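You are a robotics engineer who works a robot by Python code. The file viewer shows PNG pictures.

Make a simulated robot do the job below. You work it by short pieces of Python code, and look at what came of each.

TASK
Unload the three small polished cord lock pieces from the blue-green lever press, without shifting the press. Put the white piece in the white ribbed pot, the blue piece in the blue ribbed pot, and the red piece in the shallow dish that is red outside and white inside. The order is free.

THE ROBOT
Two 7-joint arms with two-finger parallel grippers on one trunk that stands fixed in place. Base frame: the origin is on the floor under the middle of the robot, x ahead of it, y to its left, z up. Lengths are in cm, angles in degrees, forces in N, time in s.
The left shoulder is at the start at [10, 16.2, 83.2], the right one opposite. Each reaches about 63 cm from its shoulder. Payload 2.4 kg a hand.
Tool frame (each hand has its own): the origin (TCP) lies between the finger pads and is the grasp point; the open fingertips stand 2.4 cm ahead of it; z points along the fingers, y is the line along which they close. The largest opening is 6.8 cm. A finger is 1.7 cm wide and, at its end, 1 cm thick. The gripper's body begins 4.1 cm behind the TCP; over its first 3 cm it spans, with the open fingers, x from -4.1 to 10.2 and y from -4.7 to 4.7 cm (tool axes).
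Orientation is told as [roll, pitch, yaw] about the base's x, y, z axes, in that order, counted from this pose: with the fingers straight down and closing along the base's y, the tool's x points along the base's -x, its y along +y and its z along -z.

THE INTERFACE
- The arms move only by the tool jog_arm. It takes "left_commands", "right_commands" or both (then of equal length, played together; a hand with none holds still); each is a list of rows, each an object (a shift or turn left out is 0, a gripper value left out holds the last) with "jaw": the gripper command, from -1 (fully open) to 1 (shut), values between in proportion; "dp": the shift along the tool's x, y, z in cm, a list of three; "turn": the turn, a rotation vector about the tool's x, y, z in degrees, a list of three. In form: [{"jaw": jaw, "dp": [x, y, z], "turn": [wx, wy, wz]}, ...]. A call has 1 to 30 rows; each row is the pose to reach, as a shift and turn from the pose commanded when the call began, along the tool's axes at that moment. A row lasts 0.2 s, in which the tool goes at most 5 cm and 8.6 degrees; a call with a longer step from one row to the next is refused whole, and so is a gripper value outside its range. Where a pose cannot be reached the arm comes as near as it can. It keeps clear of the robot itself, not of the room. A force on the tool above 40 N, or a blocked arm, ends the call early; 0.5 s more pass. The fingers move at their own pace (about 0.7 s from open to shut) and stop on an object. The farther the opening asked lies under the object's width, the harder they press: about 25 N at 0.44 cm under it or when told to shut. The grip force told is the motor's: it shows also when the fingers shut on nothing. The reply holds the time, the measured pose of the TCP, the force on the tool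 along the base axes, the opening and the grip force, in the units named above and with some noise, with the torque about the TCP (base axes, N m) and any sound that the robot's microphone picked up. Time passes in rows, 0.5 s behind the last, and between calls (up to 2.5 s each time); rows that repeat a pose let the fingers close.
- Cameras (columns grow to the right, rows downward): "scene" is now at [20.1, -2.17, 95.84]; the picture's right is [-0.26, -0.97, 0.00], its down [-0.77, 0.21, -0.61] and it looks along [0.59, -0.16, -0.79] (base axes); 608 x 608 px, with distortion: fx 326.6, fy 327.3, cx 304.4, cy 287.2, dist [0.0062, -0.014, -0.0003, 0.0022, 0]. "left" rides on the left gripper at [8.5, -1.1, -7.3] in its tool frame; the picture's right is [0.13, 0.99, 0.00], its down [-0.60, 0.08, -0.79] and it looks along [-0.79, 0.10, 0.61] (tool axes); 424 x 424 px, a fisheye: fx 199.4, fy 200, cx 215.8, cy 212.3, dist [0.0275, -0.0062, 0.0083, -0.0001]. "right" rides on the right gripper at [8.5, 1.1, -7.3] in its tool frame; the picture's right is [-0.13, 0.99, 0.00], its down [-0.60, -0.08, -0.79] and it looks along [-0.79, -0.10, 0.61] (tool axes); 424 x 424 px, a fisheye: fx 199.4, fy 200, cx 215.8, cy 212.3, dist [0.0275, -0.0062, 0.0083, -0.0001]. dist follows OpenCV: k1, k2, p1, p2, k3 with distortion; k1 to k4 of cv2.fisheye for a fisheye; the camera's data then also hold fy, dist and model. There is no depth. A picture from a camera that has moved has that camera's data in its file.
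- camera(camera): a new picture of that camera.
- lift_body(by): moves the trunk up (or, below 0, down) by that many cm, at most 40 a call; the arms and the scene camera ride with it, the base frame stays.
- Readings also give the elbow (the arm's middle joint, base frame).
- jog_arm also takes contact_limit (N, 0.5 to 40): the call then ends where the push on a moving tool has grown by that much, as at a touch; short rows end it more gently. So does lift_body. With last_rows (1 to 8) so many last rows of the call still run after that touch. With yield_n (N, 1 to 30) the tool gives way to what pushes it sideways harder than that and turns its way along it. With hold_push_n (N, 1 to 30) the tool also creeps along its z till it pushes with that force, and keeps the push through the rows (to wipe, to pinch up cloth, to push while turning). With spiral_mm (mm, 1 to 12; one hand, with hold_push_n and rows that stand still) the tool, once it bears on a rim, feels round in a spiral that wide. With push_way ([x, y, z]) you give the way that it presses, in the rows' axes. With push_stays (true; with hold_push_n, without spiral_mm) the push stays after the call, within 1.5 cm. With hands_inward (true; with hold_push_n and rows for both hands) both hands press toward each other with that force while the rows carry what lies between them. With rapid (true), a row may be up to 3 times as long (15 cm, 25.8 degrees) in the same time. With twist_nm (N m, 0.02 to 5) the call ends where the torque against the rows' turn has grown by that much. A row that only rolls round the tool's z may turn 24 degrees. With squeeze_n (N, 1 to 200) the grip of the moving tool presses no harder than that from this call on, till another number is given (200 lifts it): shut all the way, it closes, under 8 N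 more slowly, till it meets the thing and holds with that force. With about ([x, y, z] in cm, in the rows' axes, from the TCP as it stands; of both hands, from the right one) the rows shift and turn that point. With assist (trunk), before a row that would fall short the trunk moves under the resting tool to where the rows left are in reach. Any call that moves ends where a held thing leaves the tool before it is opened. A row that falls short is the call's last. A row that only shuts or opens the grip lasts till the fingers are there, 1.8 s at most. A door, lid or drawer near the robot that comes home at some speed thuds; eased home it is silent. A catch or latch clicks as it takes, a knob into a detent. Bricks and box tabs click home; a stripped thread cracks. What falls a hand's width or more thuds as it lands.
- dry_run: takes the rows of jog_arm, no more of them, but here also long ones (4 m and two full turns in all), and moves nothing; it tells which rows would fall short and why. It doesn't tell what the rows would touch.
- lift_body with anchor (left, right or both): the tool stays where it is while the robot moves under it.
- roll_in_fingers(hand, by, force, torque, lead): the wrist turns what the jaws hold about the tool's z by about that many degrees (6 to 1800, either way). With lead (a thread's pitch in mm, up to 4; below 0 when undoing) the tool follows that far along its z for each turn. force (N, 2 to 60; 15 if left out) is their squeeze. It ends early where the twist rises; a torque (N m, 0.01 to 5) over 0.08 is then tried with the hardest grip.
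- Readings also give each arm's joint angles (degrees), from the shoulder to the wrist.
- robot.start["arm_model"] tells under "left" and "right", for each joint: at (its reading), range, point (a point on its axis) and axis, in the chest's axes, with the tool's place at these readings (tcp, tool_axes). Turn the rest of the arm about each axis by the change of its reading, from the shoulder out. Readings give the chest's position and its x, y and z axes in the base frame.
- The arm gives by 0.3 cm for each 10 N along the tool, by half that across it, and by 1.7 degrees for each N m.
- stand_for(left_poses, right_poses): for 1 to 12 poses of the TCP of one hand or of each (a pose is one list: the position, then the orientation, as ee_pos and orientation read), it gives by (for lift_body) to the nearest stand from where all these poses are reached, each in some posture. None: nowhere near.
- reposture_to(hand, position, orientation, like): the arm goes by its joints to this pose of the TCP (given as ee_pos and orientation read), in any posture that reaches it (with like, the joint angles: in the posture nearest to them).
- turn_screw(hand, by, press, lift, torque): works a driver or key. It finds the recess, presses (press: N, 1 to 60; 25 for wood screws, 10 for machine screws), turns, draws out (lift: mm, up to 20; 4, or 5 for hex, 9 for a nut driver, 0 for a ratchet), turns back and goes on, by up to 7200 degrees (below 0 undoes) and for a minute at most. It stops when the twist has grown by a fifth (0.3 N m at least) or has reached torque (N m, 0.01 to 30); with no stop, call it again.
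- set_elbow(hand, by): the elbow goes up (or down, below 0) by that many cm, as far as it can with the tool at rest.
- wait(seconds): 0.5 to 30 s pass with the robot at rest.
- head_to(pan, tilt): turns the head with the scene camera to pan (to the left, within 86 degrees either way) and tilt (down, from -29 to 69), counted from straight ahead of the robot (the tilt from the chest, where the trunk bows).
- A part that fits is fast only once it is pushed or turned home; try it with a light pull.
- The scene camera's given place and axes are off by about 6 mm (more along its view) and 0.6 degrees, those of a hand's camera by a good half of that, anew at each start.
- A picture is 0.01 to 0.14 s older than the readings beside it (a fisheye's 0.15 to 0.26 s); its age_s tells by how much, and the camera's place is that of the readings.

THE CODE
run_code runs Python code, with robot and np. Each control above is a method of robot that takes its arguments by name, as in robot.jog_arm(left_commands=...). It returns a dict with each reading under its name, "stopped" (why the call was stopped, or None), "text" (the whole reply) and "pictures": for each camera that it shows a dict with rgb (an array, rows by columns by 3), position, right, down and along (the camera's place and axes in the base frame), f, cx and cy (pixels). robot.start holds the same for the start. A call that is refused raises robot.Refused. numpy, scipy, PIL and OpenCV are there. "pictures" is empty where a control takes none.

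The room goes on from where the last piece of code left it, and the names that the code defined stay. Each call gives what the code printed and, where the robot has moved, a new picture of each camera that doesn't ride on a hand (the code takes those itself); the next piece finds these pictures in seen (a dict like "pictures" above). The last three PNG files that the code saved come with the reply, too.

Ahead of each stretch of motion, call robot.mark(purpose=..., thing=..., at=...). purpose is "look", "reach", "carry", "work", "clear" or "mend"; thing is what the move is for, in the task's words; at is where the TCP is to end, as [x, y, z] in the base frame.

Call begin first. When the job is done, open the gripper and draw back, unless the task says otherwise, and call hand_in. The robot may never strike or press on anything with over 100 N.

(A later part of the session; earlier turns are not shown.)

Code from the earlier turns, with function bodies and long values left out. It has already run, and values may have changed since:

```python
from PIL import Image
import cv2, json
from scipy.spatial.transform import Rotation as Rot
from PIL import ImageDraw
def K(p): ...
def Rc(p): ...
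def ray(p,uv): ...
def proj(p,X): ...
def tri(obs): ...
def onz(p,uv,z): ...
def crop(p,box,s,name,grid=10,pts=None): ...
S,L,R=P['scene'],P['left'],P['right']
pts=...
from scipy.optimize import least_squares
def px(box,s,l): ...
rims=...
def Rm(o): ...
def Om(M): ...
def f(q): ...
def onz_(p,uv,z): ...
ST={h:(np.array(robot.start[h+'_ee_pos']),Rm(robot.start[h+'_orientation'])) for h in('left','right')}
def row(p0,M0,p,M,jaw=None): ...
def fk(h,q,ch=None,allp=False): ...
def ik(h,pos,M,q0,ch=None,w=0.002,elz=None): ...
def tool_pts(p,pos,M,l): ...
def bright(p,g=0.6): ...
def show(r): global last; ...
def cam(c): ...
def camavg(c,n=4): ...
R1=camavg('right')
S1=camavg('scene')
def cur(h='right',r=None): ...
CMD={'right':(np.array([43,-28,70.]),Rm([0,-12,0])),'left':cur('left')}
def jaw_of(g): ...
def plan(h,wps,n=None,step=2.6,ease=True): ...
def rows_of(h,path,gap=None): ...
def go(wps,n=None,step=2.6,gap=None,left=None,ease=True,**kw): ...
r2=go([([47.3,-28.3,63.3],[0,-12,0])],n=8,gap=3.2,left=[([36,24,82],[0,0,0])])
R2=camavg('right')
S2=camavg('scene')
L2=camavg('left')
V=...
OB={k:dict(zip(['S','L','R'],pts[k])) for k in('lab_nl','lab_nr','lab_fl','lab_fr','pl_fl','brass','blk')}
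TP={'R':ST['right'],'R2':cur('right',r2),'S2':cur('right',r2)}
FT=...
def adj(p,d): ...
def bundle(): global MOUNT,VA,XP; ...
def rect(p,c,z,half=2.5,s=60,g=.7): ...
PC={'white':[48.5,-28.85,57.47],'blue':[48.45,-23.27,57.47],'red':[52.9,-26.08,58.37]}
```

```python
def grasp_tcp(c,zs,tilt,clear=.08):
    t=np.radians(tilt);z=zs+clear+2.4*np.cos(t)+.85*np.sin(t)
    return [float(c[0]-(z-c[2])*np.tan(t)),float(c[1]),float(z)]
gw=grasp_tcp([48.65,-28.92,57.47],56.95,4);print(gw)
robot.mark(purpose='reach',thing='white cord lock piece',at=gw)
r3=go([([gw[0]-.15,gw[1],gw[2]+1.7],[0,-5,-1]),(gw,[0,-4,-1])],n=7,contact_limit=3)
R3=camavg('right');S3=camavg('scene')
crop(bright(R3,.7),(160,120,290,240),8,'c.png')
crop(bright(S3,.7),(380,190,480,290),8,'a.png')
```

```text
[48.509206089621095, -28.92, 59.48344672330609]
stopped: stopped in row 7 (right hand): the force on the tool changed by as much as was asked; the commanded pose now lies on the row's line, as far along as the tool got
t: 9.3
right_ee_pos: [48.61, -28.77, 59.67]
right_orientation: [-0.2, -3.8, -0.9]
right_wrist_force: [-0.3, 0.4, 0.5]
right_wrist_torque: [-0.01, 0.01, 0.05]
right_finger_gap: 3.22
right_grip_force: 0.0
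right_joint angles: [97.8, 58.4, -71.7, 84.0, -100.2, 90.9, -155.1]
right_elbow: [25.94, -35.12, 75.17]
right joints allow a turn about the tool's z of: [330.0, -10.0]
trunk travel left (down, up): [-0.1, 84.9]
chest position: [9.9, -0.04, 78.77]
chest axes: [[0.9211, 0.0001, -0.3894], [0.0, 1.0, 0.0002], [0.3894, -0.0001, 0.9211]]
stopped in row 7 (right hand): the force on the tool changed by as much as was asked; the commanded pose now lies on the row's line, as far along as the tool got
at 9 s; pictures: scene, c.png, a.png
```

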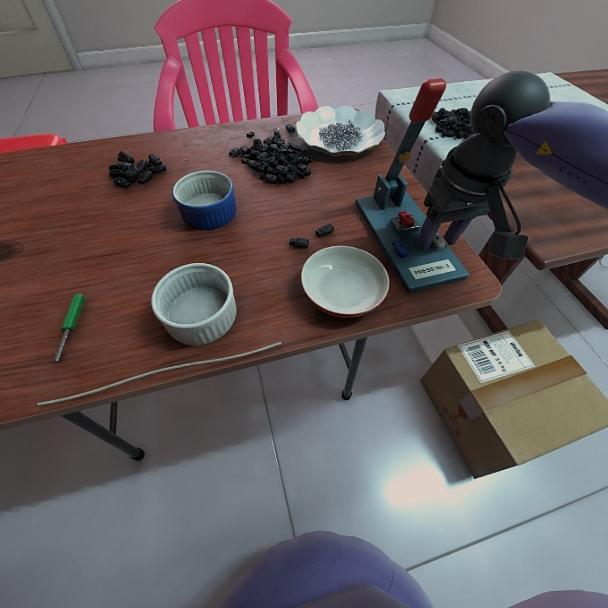

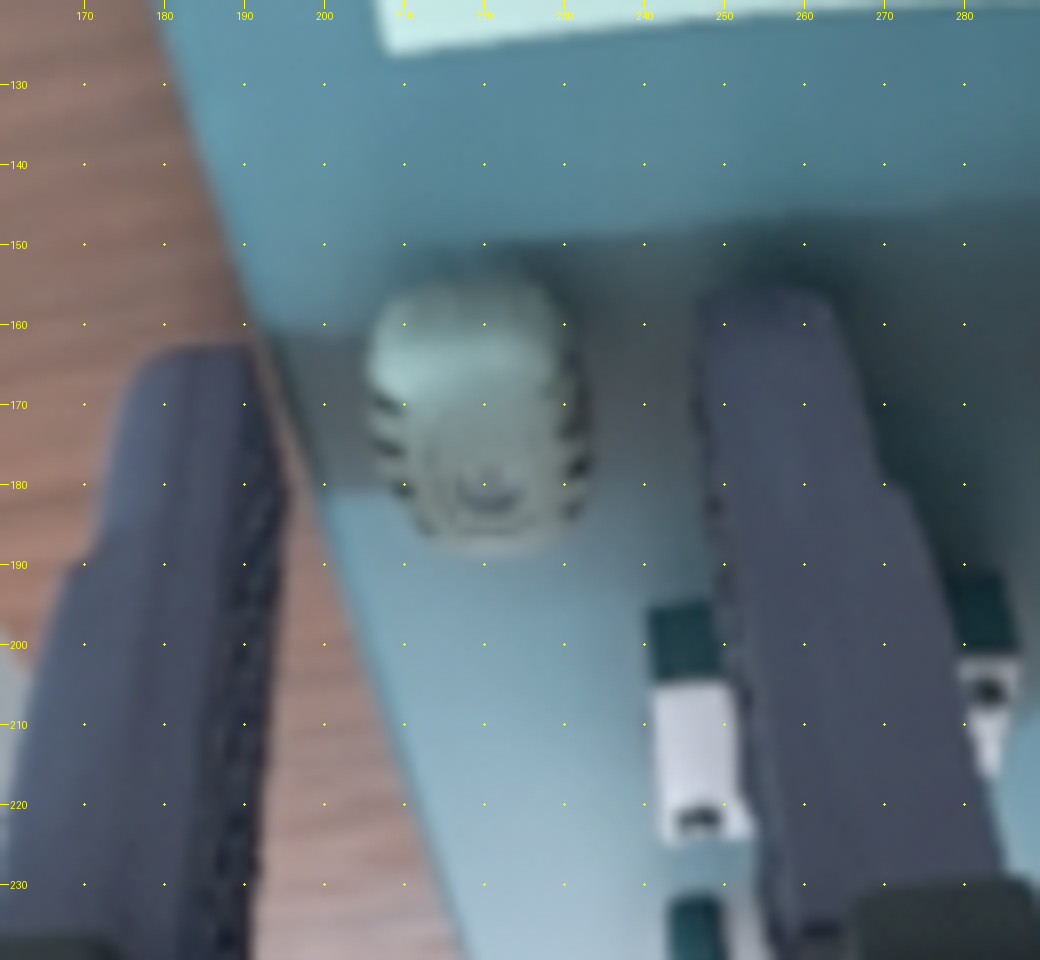

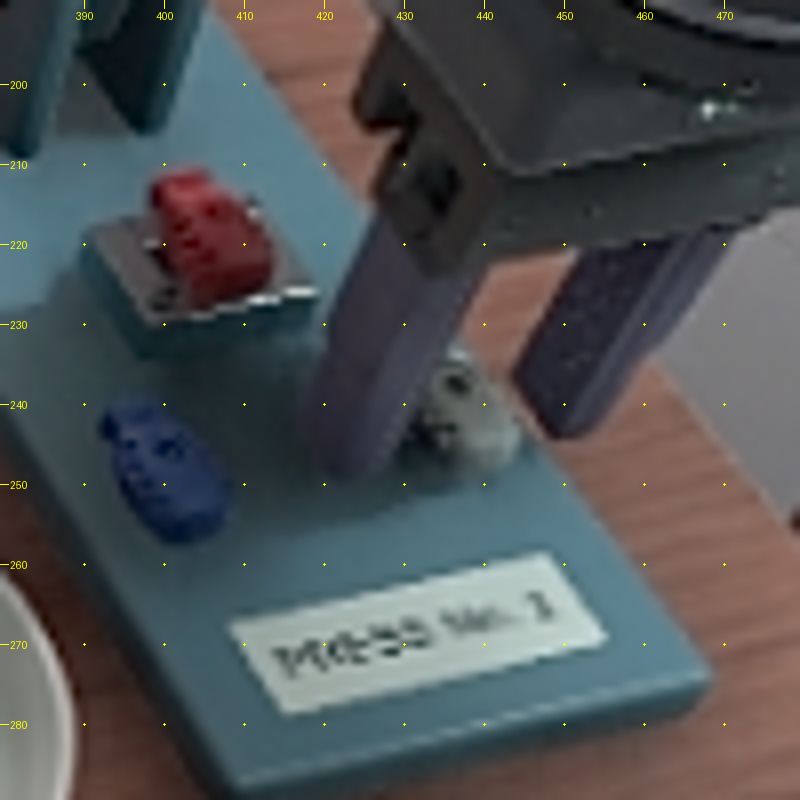

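```python
p,M=CMD['right']
r=go([(p+[0,-.03,.05],Om(M))],n=6,gap=0,squeeze_n=9)
R4=camavg('right',2)
crop(bright(R4,.7),(160,120,290,240),8,'c.png')
```

```text
stopped: None
t: 11.8
right_ee_pos: [48.43, -28.92, 59.78]
right_orientation: [0.2, -3.9, -1.0]
right_wrist_force: [0.0, -0.5, -0.1]
right_wrist_torque: [-0.04, 0.01, 0.01]
right_finger_gap: 1.59
right_grip_force: 7.8
right_joint angles: [97.7, 58.6, -71.5, 83.7, -99.9, 90.8, -155.5]
right_elbow: [25.36, -35.52, 75.12]
right joints allow a turn about the tool's z of: [330.0, -10.0]
trunk travel left (down, up): [-0.1, 84.9]
chest position: [9.9, -0.04, 78.77]
chest axes: [[0.9211, 0.0001, -0.3894], [0.0, 1.0, 0.0002], [0.3894, -0.0002, 0.9211]]
at 12 s; pictures: scene, c.png
```

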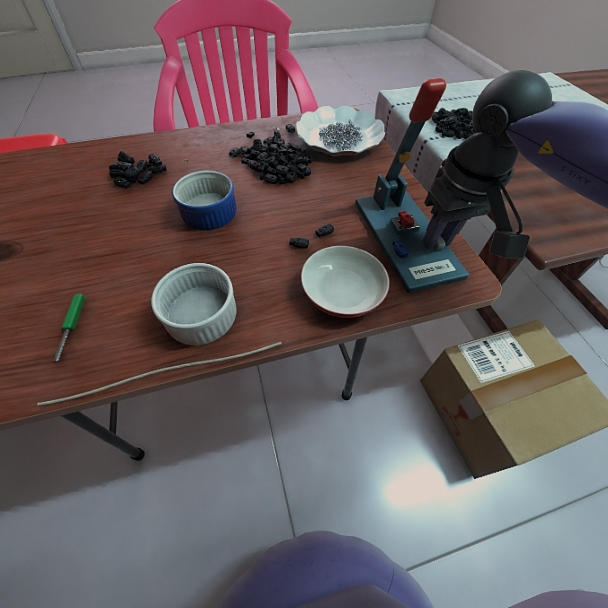

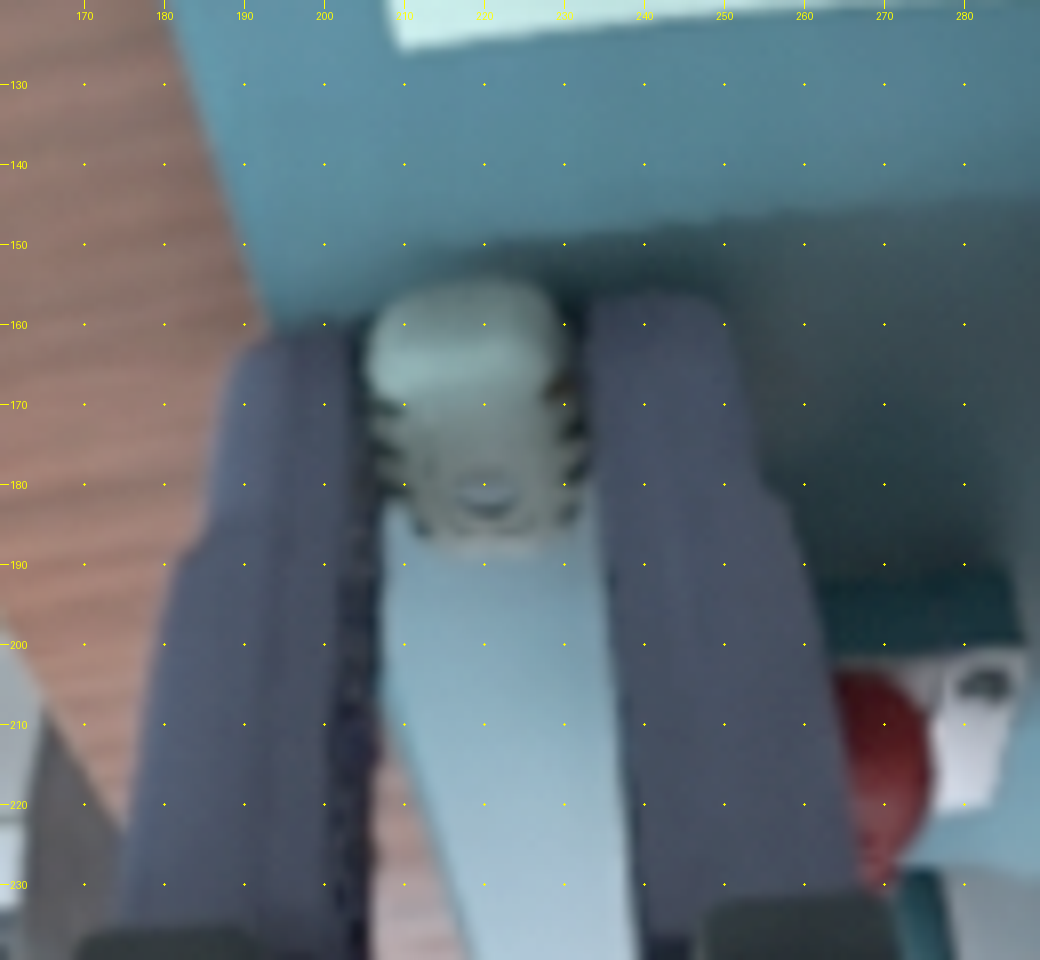

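```python
def A(p,c): return adj(p,MOUNT[c])
m={id(S):VA['S'],id(L):VA['L'],id(R):VA['R']}
VES={}
for k,o in rims.items():
    s=least_squares(lambda q:[np.hypot(*(onz_(m[id(p)],uv,q[2])[:2]-q[:2]))-q[3] for p,l in o for uv in l],{'dish':[45,-13,59,5.5],'white':[46,4.5,61,4.5],'blue':[65,2,61,4.5]}[k])
    VES[k]=s.x;print(k,s.x.round(2),np.std(s.fun).round(2))
def circ(c,z,r,n=24):
    a=np.linspace(0,2*np.pi,n,endpoint=False);return np.c_[c[0]+r*np.cos(a),c[1]+r*np.sin(a),np.full(n,z)]
X=np.vstack([circ(v,v[2],v[3]) for v in VES.values()]+[circ(VES['white'],56.5,3.8),circ(VES['blue'],56.5,3.8),circ(VES['dish'],56.5,3)])
crop(bright(S2,.8),(140,160,400,355),4,'a.png',20,proj(VA['S2'],X))
crop(bright(L2,.8),(10,95,150,225),7,'b.png',20,proj(A(L2,'left'),X))
crop(bright(R1,.8),(295,45,424,225),6,'c.png',20,proj(VA['R1'],X))
```

```text
dish [ 45.03 -13.53  58.79   5.5 ] 0.07
white [46.42  4.55 60.24  4.59] 0.1
blue [65.53  1.57 60.28  4.56] 0.08
at 12 s; pictures: a.png, b.png, c.png
```

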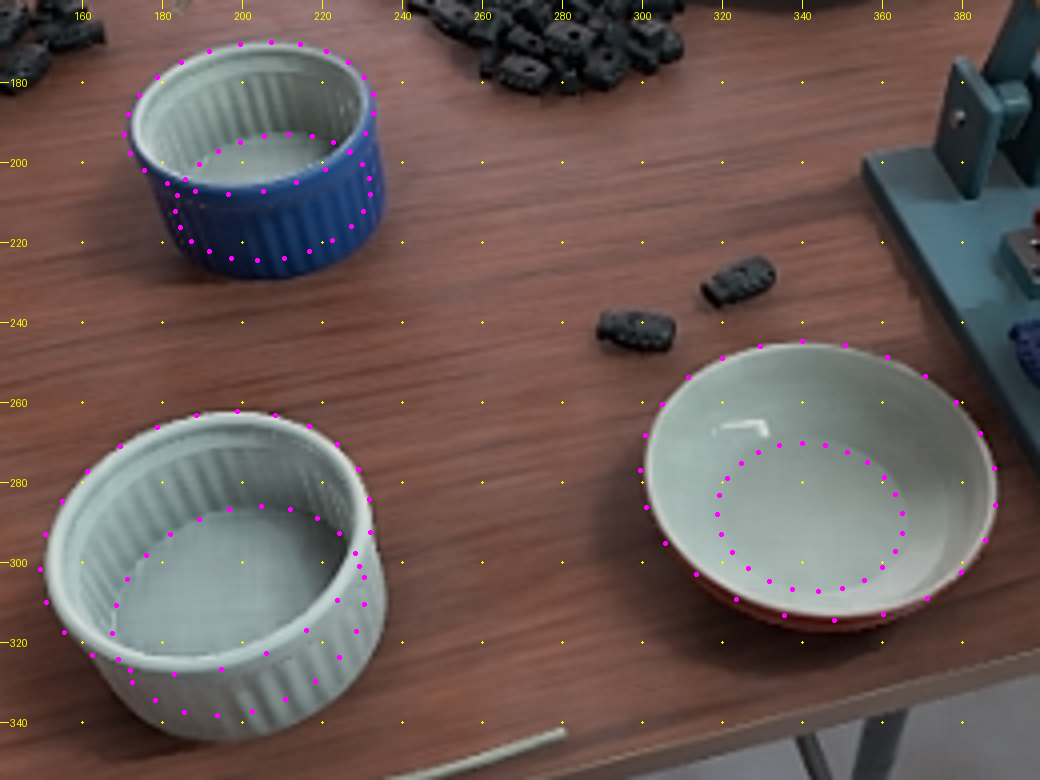

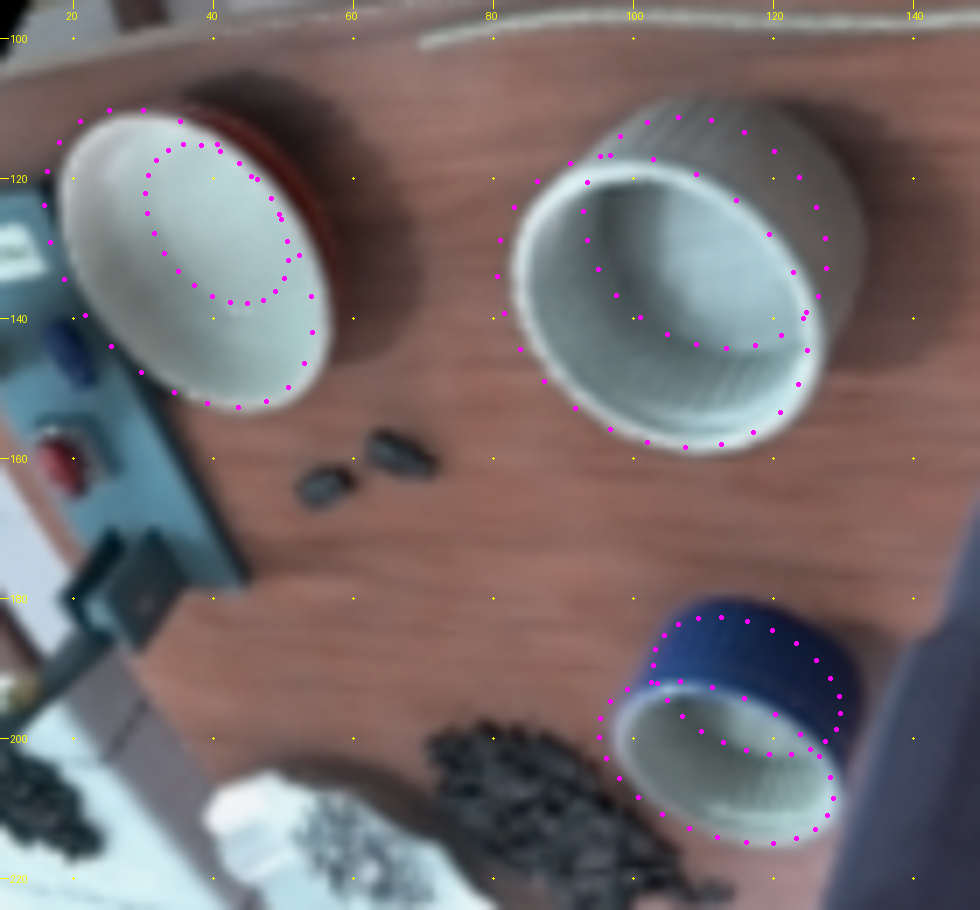

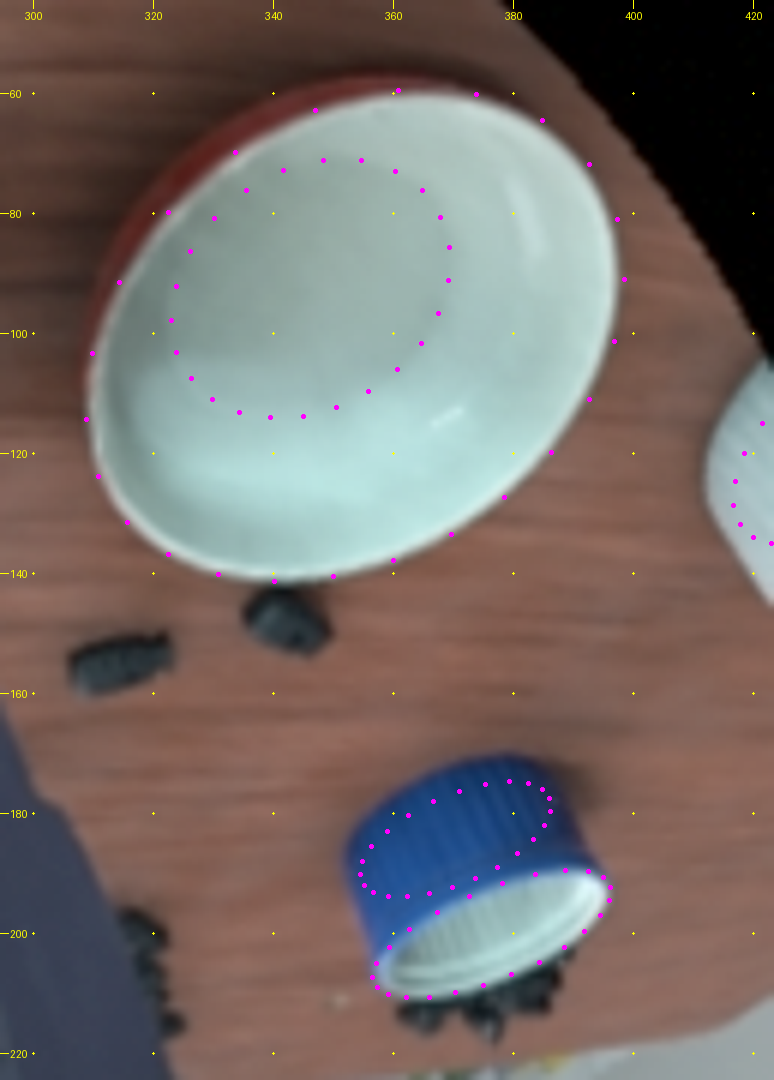

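```python
robot.mark(purpose='carry',thing='white cord lock piece to the white ribbed pot',at=[46.1,4.5,59.2])
p,M=CMD['right']
r=go([(p+[-.2,0,2.8],[0,-4,-1]),([47,-24.5,65.8],[0,-4,0]),([46.2,0,66.3],[0,-4,9]),([46.1,4.5,64.3],[0,-4,10])],n=16)
r5=r;R5=camavg('right',2);S5=camavg('scene',2)
X=np.vstack([circ([46.2,4.5],60.5,4.5),circ([46.2,4.5],56.5,3.8)])
crop(bright(R5,.8),(130,60,310,240),5,'c.png',20,proj(A(R5,'right'),X))
```

```text
stopped: None
t: 16.2
right_ee_pos: [46.05, 4.3, 64.25]
right_orientation: [0.1, -4.3, 9.8]
right_wrist_force: [-0.1, -0.2, -0.6]
right_wrist_torque: [0.03, 0.0, 0.06]
right_finger_gap: 1.59
right_grip_force: 7.4
right_joint angles: [110.4, 5.8, -79.4, 79.2, -98.3, 97.6, -117.6]
right_elbow: [35.23, -16.19, 77.49]
right joints allow a turn about the tool's z of: [280.0, -50.0]
trunk travel left (down, up): [-0.1, 84.9]
chest position: [10.03, 0.08, 78.6]
chest axes: [[0.921, -0.0007, -0.3896], [0.0, 1.0, -0.0018], [0.3896, 0.0016, 0.921]]
at 16 s; pictures: scene, c.png
```

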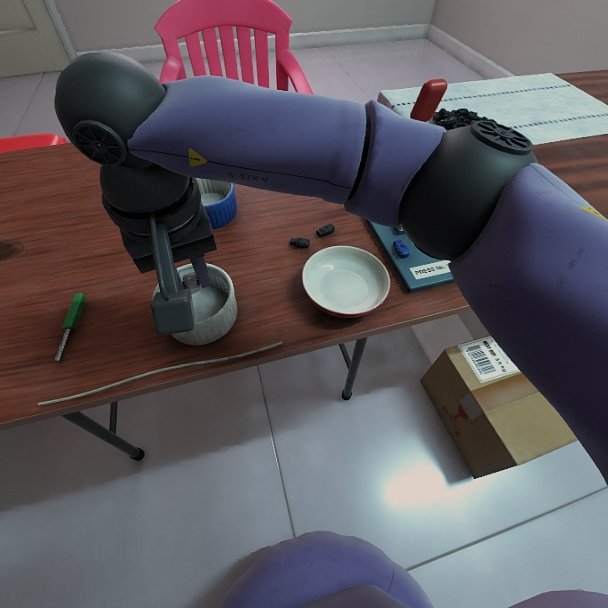

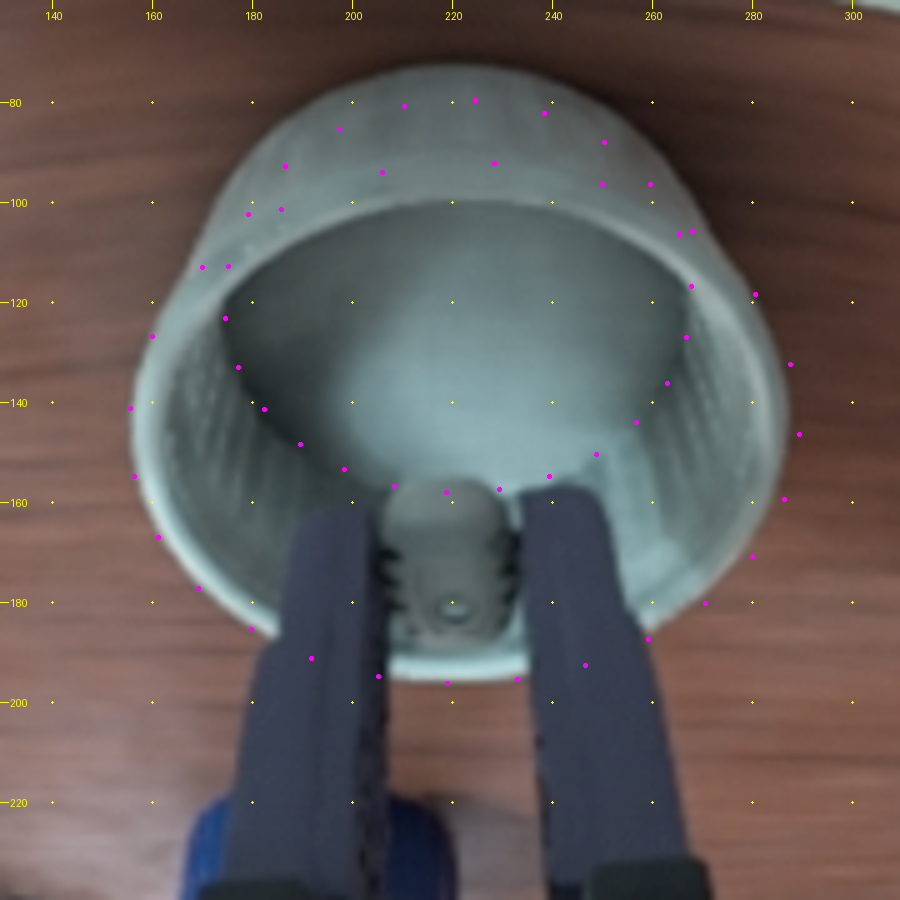

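```python
r=go([([46.1,4.45,59.2],[0,-4,10])],n=7,contact_limit=3)
assert r['right_ee_pos'][2]<60
robot.mark(purpose='clear',thing='white cord lock piece',at=[46.1,4.0,65])
p,M=CMD['right']
r=go([(p,Om(M))],n=1,gap=3.0)
r6=r;R6=camavg('right',2)
crop(bright(R6,.7),(110,90,330,270),4,'c.png',20,proj(A(R6,'right'),X))
```

```text
stopped: None
t: 18.7
right_ee_pos: [46.09, 4.34, 59.34]
right_orientation: [0.1, -4.3, 9.8]
right_wrist_force: [-0.1, -0.5, 0.4]
right_wrist_torque: [0.0, 0.04, 0.01]
right_finger_gap: 1.59
right_grip_force: 7.5
right_joint angles: [104.6, 6.2, -83.6, 79.5, -103.0, 91.8, -117.6]
right_elbow: [35.03, -16.0, 75.02]
right joints allow a turn about the tool's z of: [280.0, -50.0]
trunk travel left (down, up): [-0.1, 84.9]
chest position: [10.03, 0.08, 78.6]
chest axes: [[0.921, -0.0007, -0.3896], [0.0, 1.0, -0.0018], [0.3896, 0.0016, 0.921]]
stopped: None
t: 19.2
right_ee_pos: [46.1, 4.33, 59.29]
right_orientation: [0.0, -4.2, 9.8]
right_wrist_force: [0.3, 0.4, -1.1]
right_mean force: [0.32, -0.23, -0.26]
right_wrist_torque: [-0.01, -0.01, 0.01]
right_finger_gap: 3.0
right_grip_force: 0.0
right_joint angles: [104.6, 6.3, -83.6, 79.4, -102.9, 91.9, -117.8]
right_elbow: [35.63, -16.34, 75.08]
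right joints allow a turn about the tool's z of: [280.0, -50.0]
trunk travel left (down, up): [-0.1, 84.9]
chest position: [10.03, 0.08, 78.6]
chest axes: [[0.921, -0.0007, -0.3896], [0.0, 1.0, -0.0018], [0.3896, 0.0017, 0.921]]
at 19 s; pictures: scene, c.png
```

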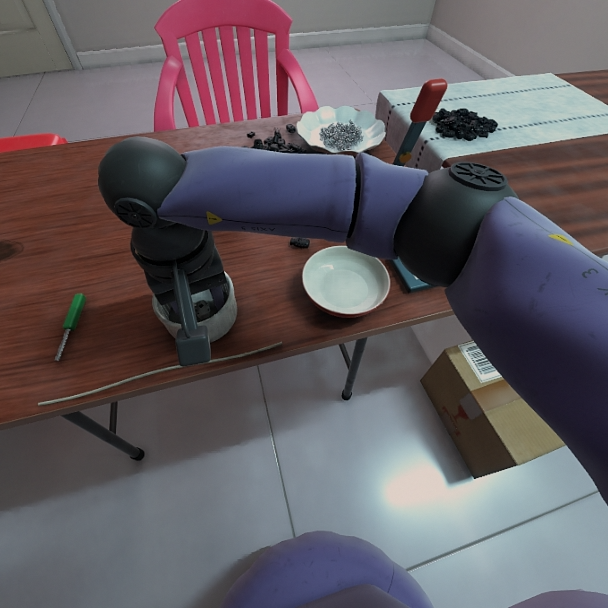

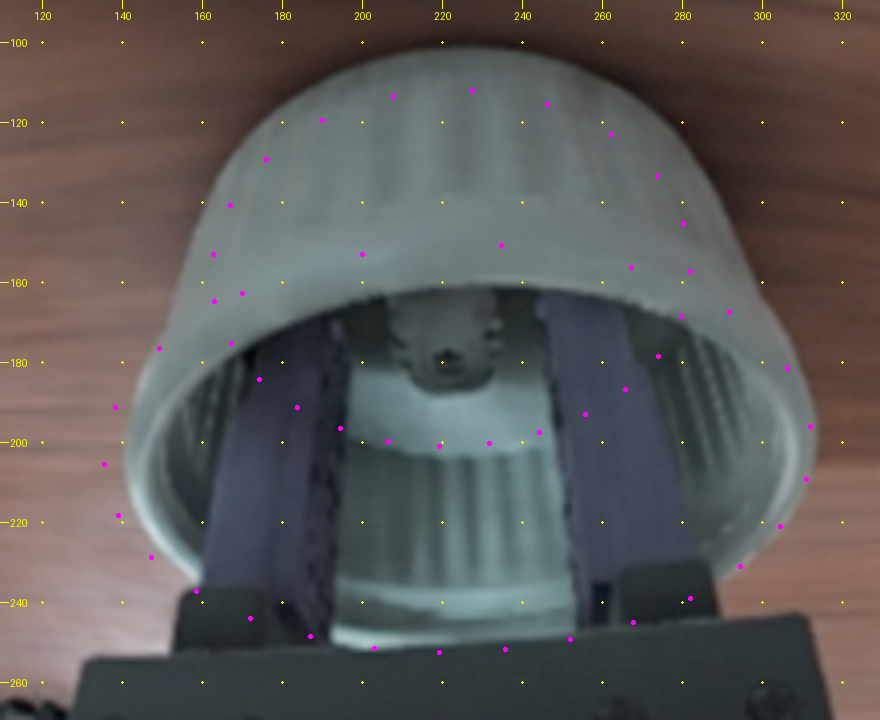

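```python
h1=tri([(VA['S'],(414,123.5)),(VA['L'],(60.5,225.5)),(VA['R'],(220,244)),(VA['S2'],(436,83))]);print('handle tip',h1)
h2=tri([(VA['S'],(402,152.5)),(VA['L'],(69,211.5)),(VA['R'],(221,225.7)),(VA['S2'],(421,120.5))]);print('handle low',h2)
LEV=[h1[0]+[-.4,0,0],h2[0]+[-.3,0,0],XP['brass']+[-.5,0,0]]
def lever_clear(p,M):
    o=[]
    for x in LEV:
        for dy in(-1,0,1):
            t=M.T@(x+[0,dy,0]-p);o.append(np.hypot(max(abs(t[0])-4.1,0),max(abs(t[1])-4.7,0)))
    return min(o)
gr=np.array(grasp_tcp([53.05,-26.07,58.55],58.02,14,.12));Mr=Rm([0,-14,0]);print(gr,lever_clear(gr,Mr))
pre=gr-3*Mr[:,2]
wps=[([46.0,4.4,63.6],[0,-4,10]),([46,0,66],[0,-6,9]),([48.5,-22.5,66],[0,-14,0]),(pre,[0,-14,0])]
c=min(lever_clear(p,M) for p,M in plan('right',wps,40));print(c)
assert c>1.2 and lever_clear(gr,Mr)>1.2
robot.mark(purpose='reach',thing='red cord lock piece',at=[float(x) for x in gr])
r7=go(wps,n=16)
R7=camavg('right');S7=camavg('scene')
crop(bright(R7,.7),(150,90,290,240),6,'c.png')
crop(bright(S7,.8),(340,40,560,300),4,'a.png',20)
Image.fromarray(np.hstack([rect(A(R7,'right'),c,c[2]+.1,s=90) for c in (PC['red'],PC['blue'])])).save('b.png')
```

```text
handle tip (array([ 55.76, -26.08,  75.4 ]), [0.1, 0.19, 0.07, 0.11])
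handle low (array([ 56.24, -25.9 ,  71.25]), [0.02, 0.19, 0.08, 0.12])
[ 52.52034171 -26.07        60.67434335] 1.5413362733162508
1.541336273316241
stopped: None
t: 23.6
right_ee_pos: [51.64, -26.25, 63.63]
right_orientation: [0.0, -14.2, -0.2]
right_wrist_force: [0.3, 0.5, -0.1]
right_wrist_torque: [0.04, 0.0, 0.02]
right_finger_gap: 3.0
right_grip_force: 0.0
right_joint angles: [104.5, 56.0, -73.6, 86.5, -102.2, 86.7, -150.9]
right_elbow: [26.42, -34.65, 76.66]
right joints allow a turn about the tool's z of: [330.0, -20.0]
trunk travel left (down, up): [-0.1, 84.9]
chest position: [9.97, -0.02, 78.72]
chest axes: [[0.9211, 0.0, -0.3894], [0.0, 1.0, 0.0], [0.3894, 0.0, 0.9211]]
at 24 s; pictures: scene, c.png, a.png, b.png
```

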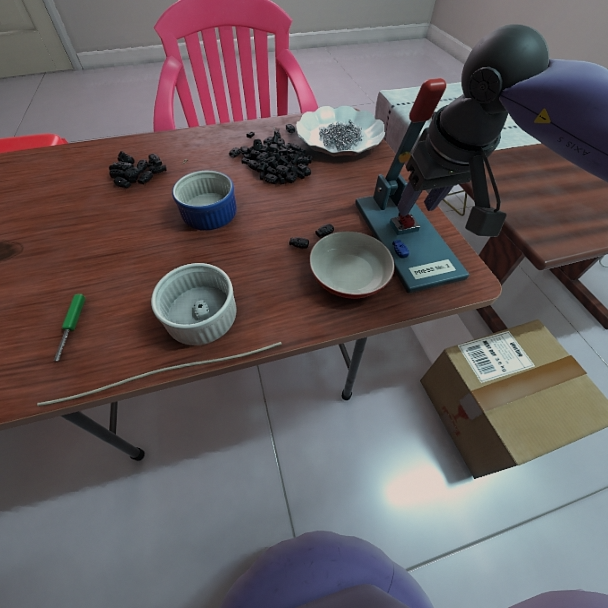

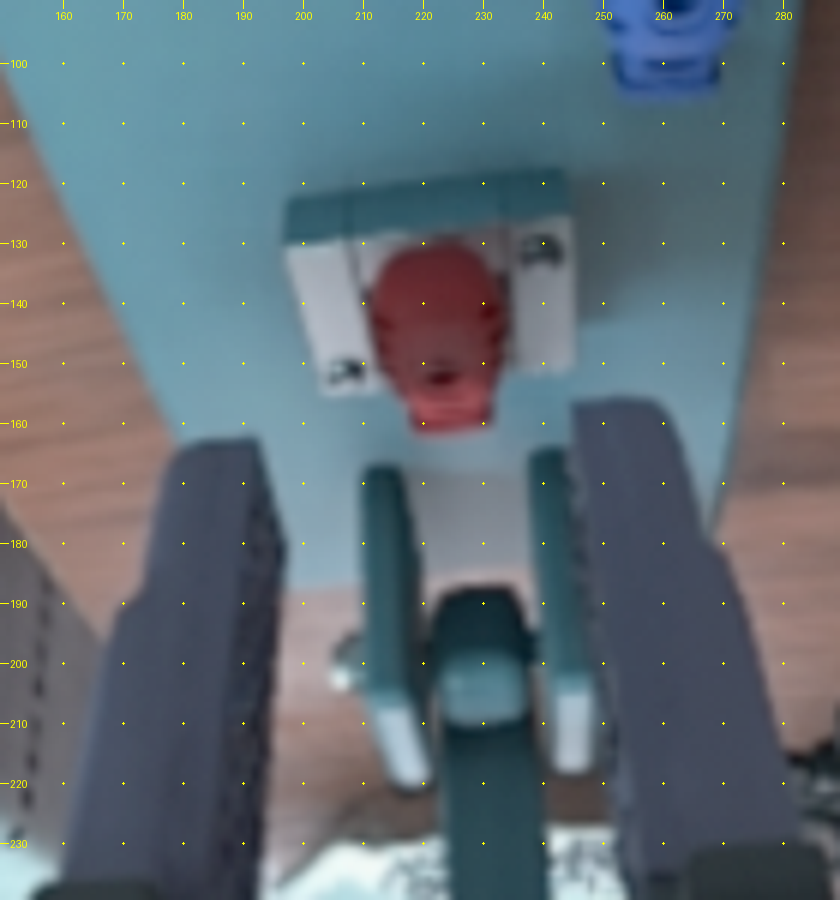

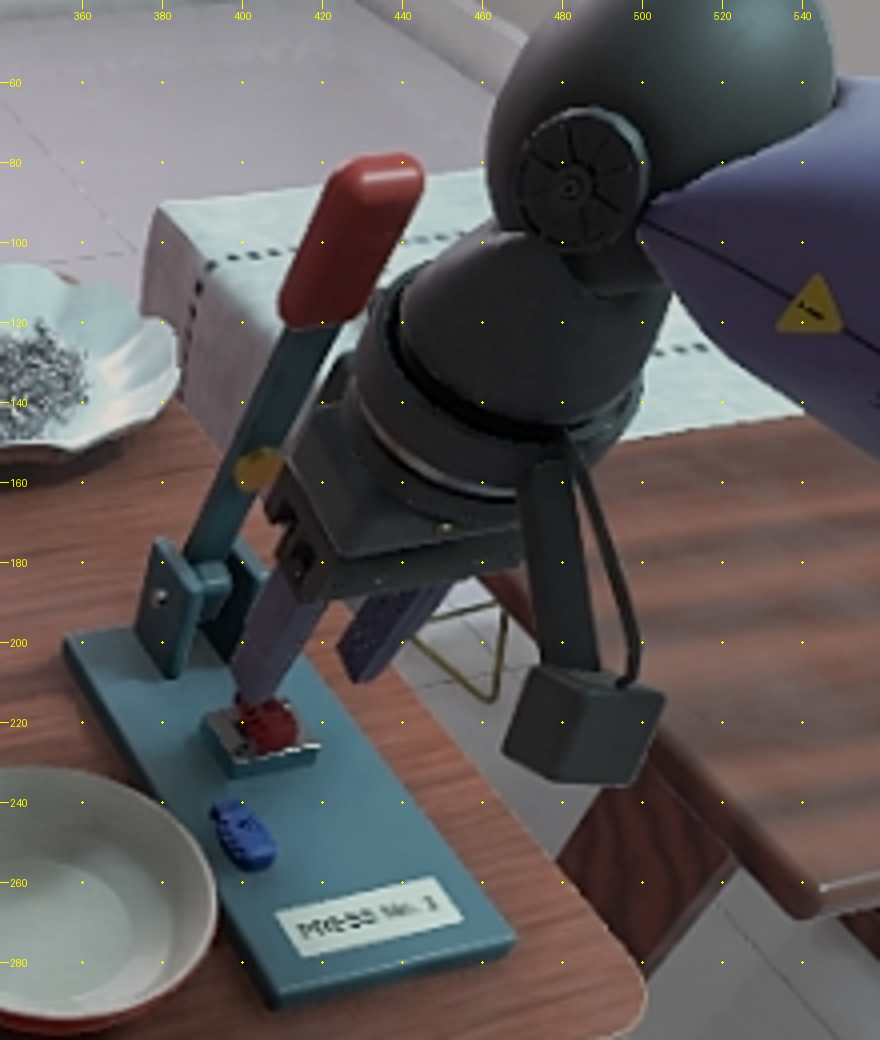

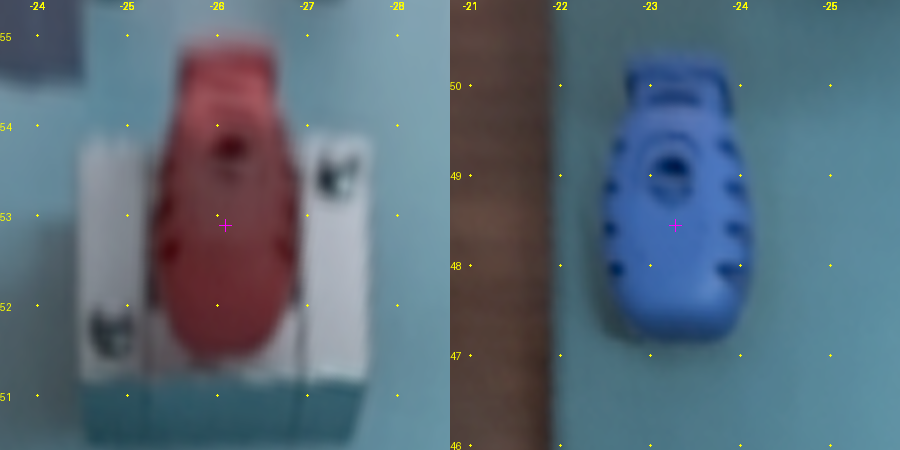

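```python
print(r7['text'])
S8=camavg('scene');L8=camavg('left');R8=camavg('right')
box=(130,60,500,360)
a=Image.fromarray(S2['rgb']).crop(box).resize((740,600),Image.BICUBIC);b=Image.fromarray(S8['rgb']).crop(box).resize((740,600),Image.BICUBIC)
Image.fromarray(np.hstack([np.array(a),np.array(b)])).save('a.png')
crop(bright(S8,.8),(280,210,420,320),7,'b.png')
crop(bright(R8,.8),(230,10,424,200),5,'c.png',20)
```

```text
t: 23.6
left_ee_pos: [35.99, 24.09, 81.94]
left_orientation: [-0.1, -0.3, 0.2]
left_wrist_force: [0.5, 0.2, 0.0]
left_wrist_torque: [-0.01, 0.01, -0.03]
left_finger_gap: 6.8
left_grip_force: 0.1
left_joint angles: [163.0, 62.7, -102.3, 103.5, 120.9, -115.4, 45.6]
left_elbow: [20.02, 36.2, 87.76]
right_ee_pos: [51.64, -26.25, 63.63]
right_orientation: [0.0, -14.2, -0.2]
right_wrist_force: [0.3, 0.5, -0.1]
right_wrist_torque: [0.04, 0.0, 0.02]
right_finger_gap: 3.0
right_grip_force: 0.0
right_joint angles: [104.5, 56.0, -73.6, 86.5, -102.2, 86.7, -150.9]
right_elbow: [26.42, -34.65, 76.66]
right joints allow a turn about the tool's z of: [330.0, -20.0]
trunk travel left (down, up): [-0.1, 84.9]
chest position: [9.97, -0.02, 78.72]
chest axes: [[0.9211, 0.0, -0.3894], [0.0, 1.0, 0.0], [0.3894, 0.0, 0.9211]]
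head pan, tilt: [-15.2, 52.1]
at 24 s; pictures: a.png, b.png, c.png
```

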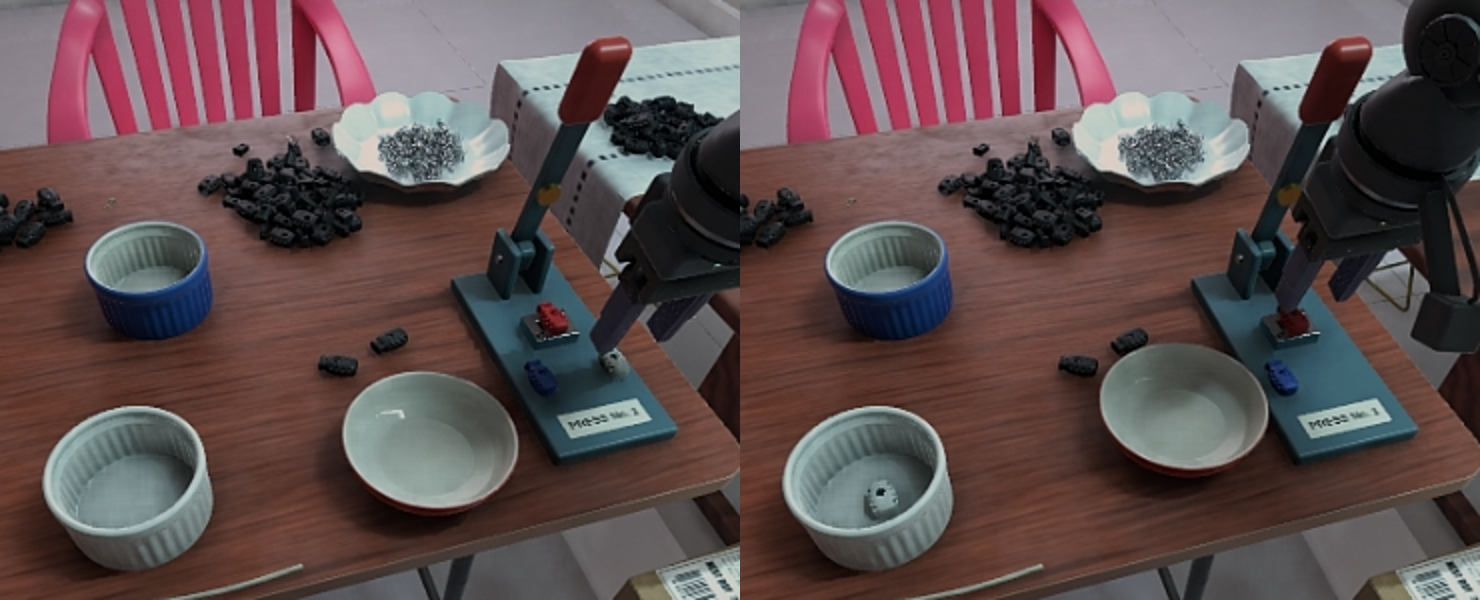

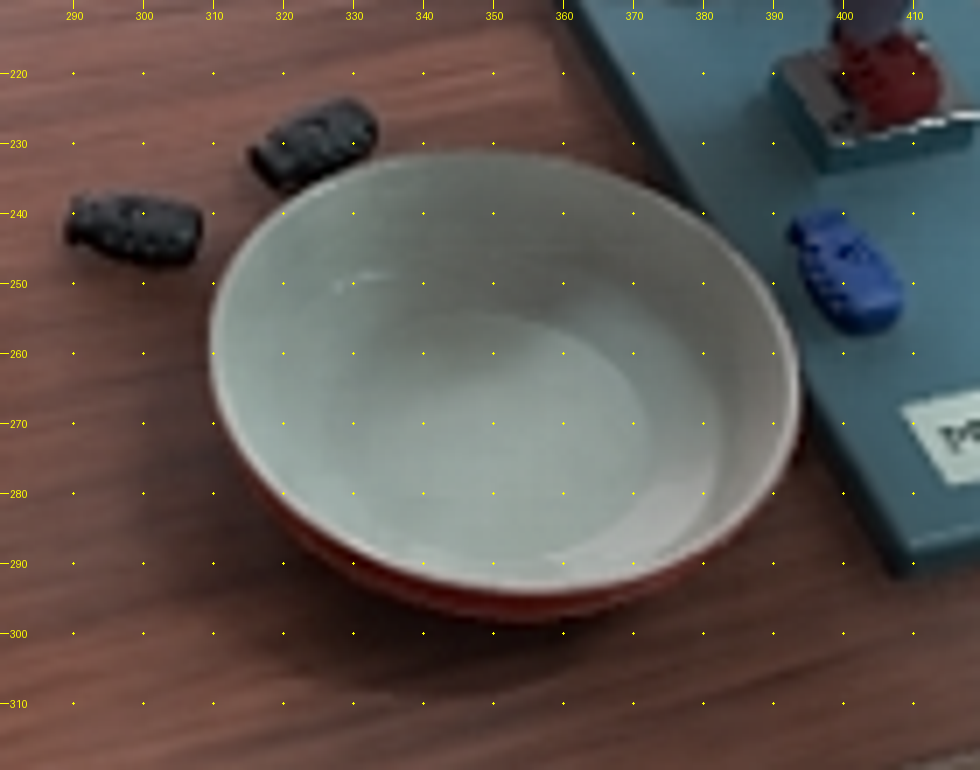

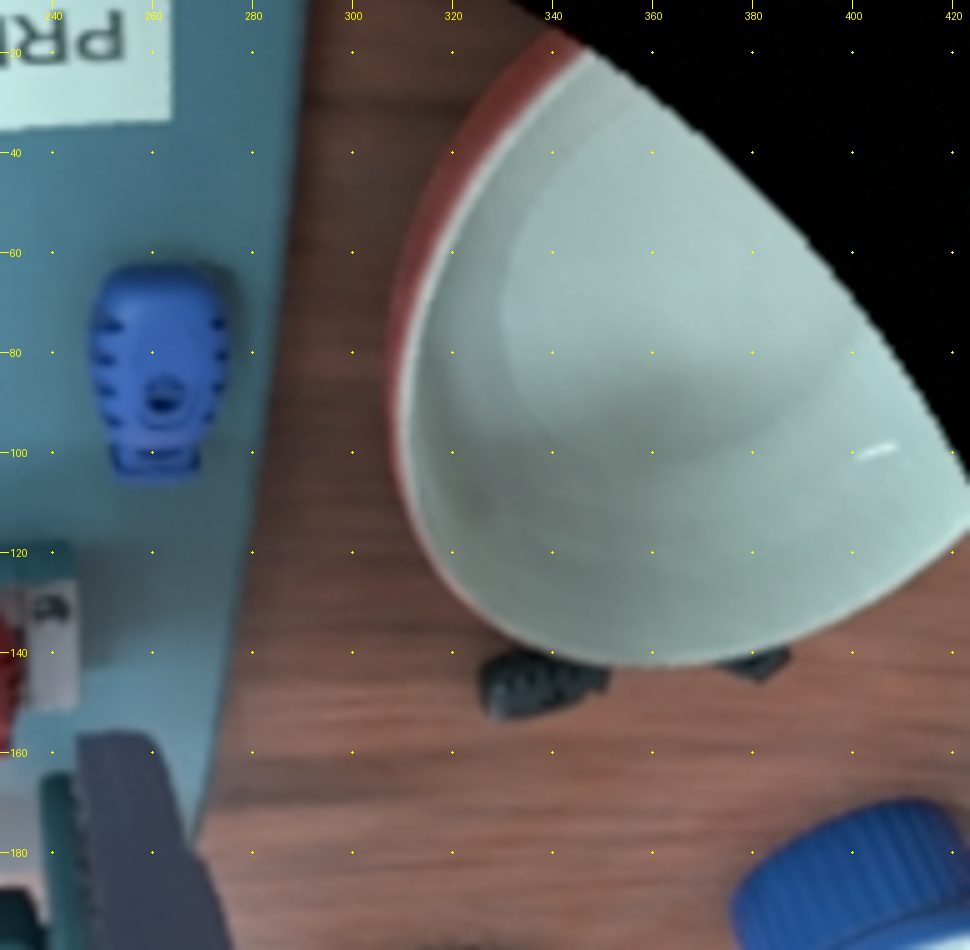

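```python
o=[(A(S8,'scene'),px((280,210),7,[(208,340),(280,205),(465,150),(700,208),(802,380),(720,535),(535,596),(310,525)])),
   (A(R8,'right'),px((230,10),5,[(585,45),(450,205),(396,410),(445,582),(655,667),(850,612),(965,535)]))]
s=least_squares(lambda q:[np.hypot(*(onz_(p,uv,q[2])[:2]-q[:2]))-q[3] for p,l in o for uv in l],[47,-15,59,5.5]);print(s.x.round(2),np.std(s.fun).round(2),'shift',np.linalg.norm(s.x[:2]-VES['dish'][:2]))
DISH=s.x
keep=CMD['right'];CMD['right']=(np.array([46.1,4.45,59.2]),Rm([0,-4,10]))
print(np.array([p for p,M in plan('right',wps,16)]).round(1));CMD['right']=keep
V['R7']=('right',R7)
for k,uv in dict(anv_tr=(196.8,130.2),anv_tl=(245,125.3),anv_br=(197.3,122.4),rh=(222.8,151.7),bh=(262,88.6),anv_screw=(207,151.4),lab_fl=(264,33.6)).items(): OB[k]['R7']=uv
V['R3']=('right',R3)
for k,uv in dict(anv_tr=(241,205.3),anv_br=(240.2,195.3),wh=(220.5,180.8),lab_fr=(207.7,126.6),anv_screw=(246.8,221.7)).items(): OB[k]['R3']=uv
bundle()
```

```text
[ 47.47 -15.43  58.74   5.46] 0.07 shift 3.091789985060053
[[ 46.1   4.4  60.5]
 [ 46.    4.4  62.2]
 [ 46.    4.4  63.8]
 [ 46.    2.6  65.3]
 [ 46.   -0.3  66. ]
 [ 46.1  -3.1  66. ]
 [ 46.2  -6.2  66. ]
 [ 46.4  -9.6  66. ]
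 [ 46.8 -12.9  66. ]
 [ 47.2 -16.   66. ]
 [ 47.6 -18.8  66. ]
 [ 48.2 -21.2  66. ]
 [ 48.7 -23.   65.9]
 [ 49.8 -24.4  65.1]
 [ 51.  -25.4  64.2]
 [ 51.8 -26.1  63.6]]
rms 0.58 dg 0.05 {'scene': array([-0.59,  0.2 ,  0.14, -0.52,  0.91,  0.27]), 'left': array([-0.18, -0.03, -0.34, -0.06, -0.05, -0.09]), 'right': array([-0.4 ,  0.02,  0.49, -0.29, -0.18, -0.14])}
lab_nl [ 43.61 -23.05  56.92] [0.11 0.05 0.12]
lab_nr [ 43.63 -29.11  56.92] [0.11 0.05 0.12]
lab_fl [ 45.68 -23.04  56.93] [0.12 0.05 0.12]
lab_fr [ 45.71 -29.12  56.92] [0.12 0.04 0.12]
pl_fl [ 61.13 -21.68  56.86] [0.24 0.11 0.16]
brass [ 57.6  -26.03  65.63] [0.19 0.09 0.13]
blk [ 56.09 -14.8   56.32] [0.21 0.09 0.19]
pl_fr [ 61.31 -30.52  56.93] [0.26 0.09 0.15]
wh [ 48.99 -28.88  57.9 ] [0.16 0.05 0.15]
bh [ 48.84 -23.28  57.86] [0.14 0.05 0.14]
rh [ 53.31 -26.12  58.85] [0.19 0.06 0.16]
anv_tr [ 51.79 -27.77  57.88] [0.17 0.05 0.15]
anv_tl [ 51.83 -24.36  57.81] [0.16 0.05 0.14]
anv_br [ 51.74 -27.76  57.03] [0.17 0.05 0.14]
anv_screw [ 53.92 -27.39  58.08] [0.19 0.05 0.15]
cord [39.98 -4.12 55.6 ] [0.21 0.13 0.33]
at 24 s; pictures: none, as the robot has not moved
```

```python
gr=np.array(grasp_tcp([53.1,-26.05,58.55],58.05,13,.07));print(gr,lever_clear(gr,Rm([0,-13,0])))
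robot.mark(purpose='reach',thing='red cord lock piece',at=[float(x) for x in gr])
r9=go([(gr,[0,-13,0])],n=6,contact_limit=2.5)
R9=camavg('right');S9=camavg('scene')
crop(bright(R9,.7),(160,120,290,240),8,'c.png')
crop(bright(S9,.7),(350,60,500,270),5,'a.png')
```

```text
[ 52.61524686 -26.05        60.64969655] 1.3885455808197804
stopped: None
t: 25.4
right_ee_pos: [52.5, -26.19, 60.73]
right_orientation: [0.2, -13.5, -0.2]
right_wrist_force: [-0.5, -0.1, 2.3]
right_wrist_torque: [0.03, 0.01, 0.0]
right_finger_gap: 3.0
right_grip_force: 0.2
right_joint angles: [101.3, 53.6, -74.8, 82.0, -103.6, 82.7, -152.5]
right_elbow: [27.46, -33.9, 75.75]
right joints allow a turn about the tool's z of: [330.0, -20.0]
trunk travel left (down, up): [-0.1, 84.9]
chest position: [9.95, -0.01, 78.72]
chest axes: [[0.9212, -0.0001, -0.3892], [0.0, 1.0, -0.0001], [0.3892, 0.0001, 0.9212]]
at 25 s; pictures: scene, c.png, a.png
```

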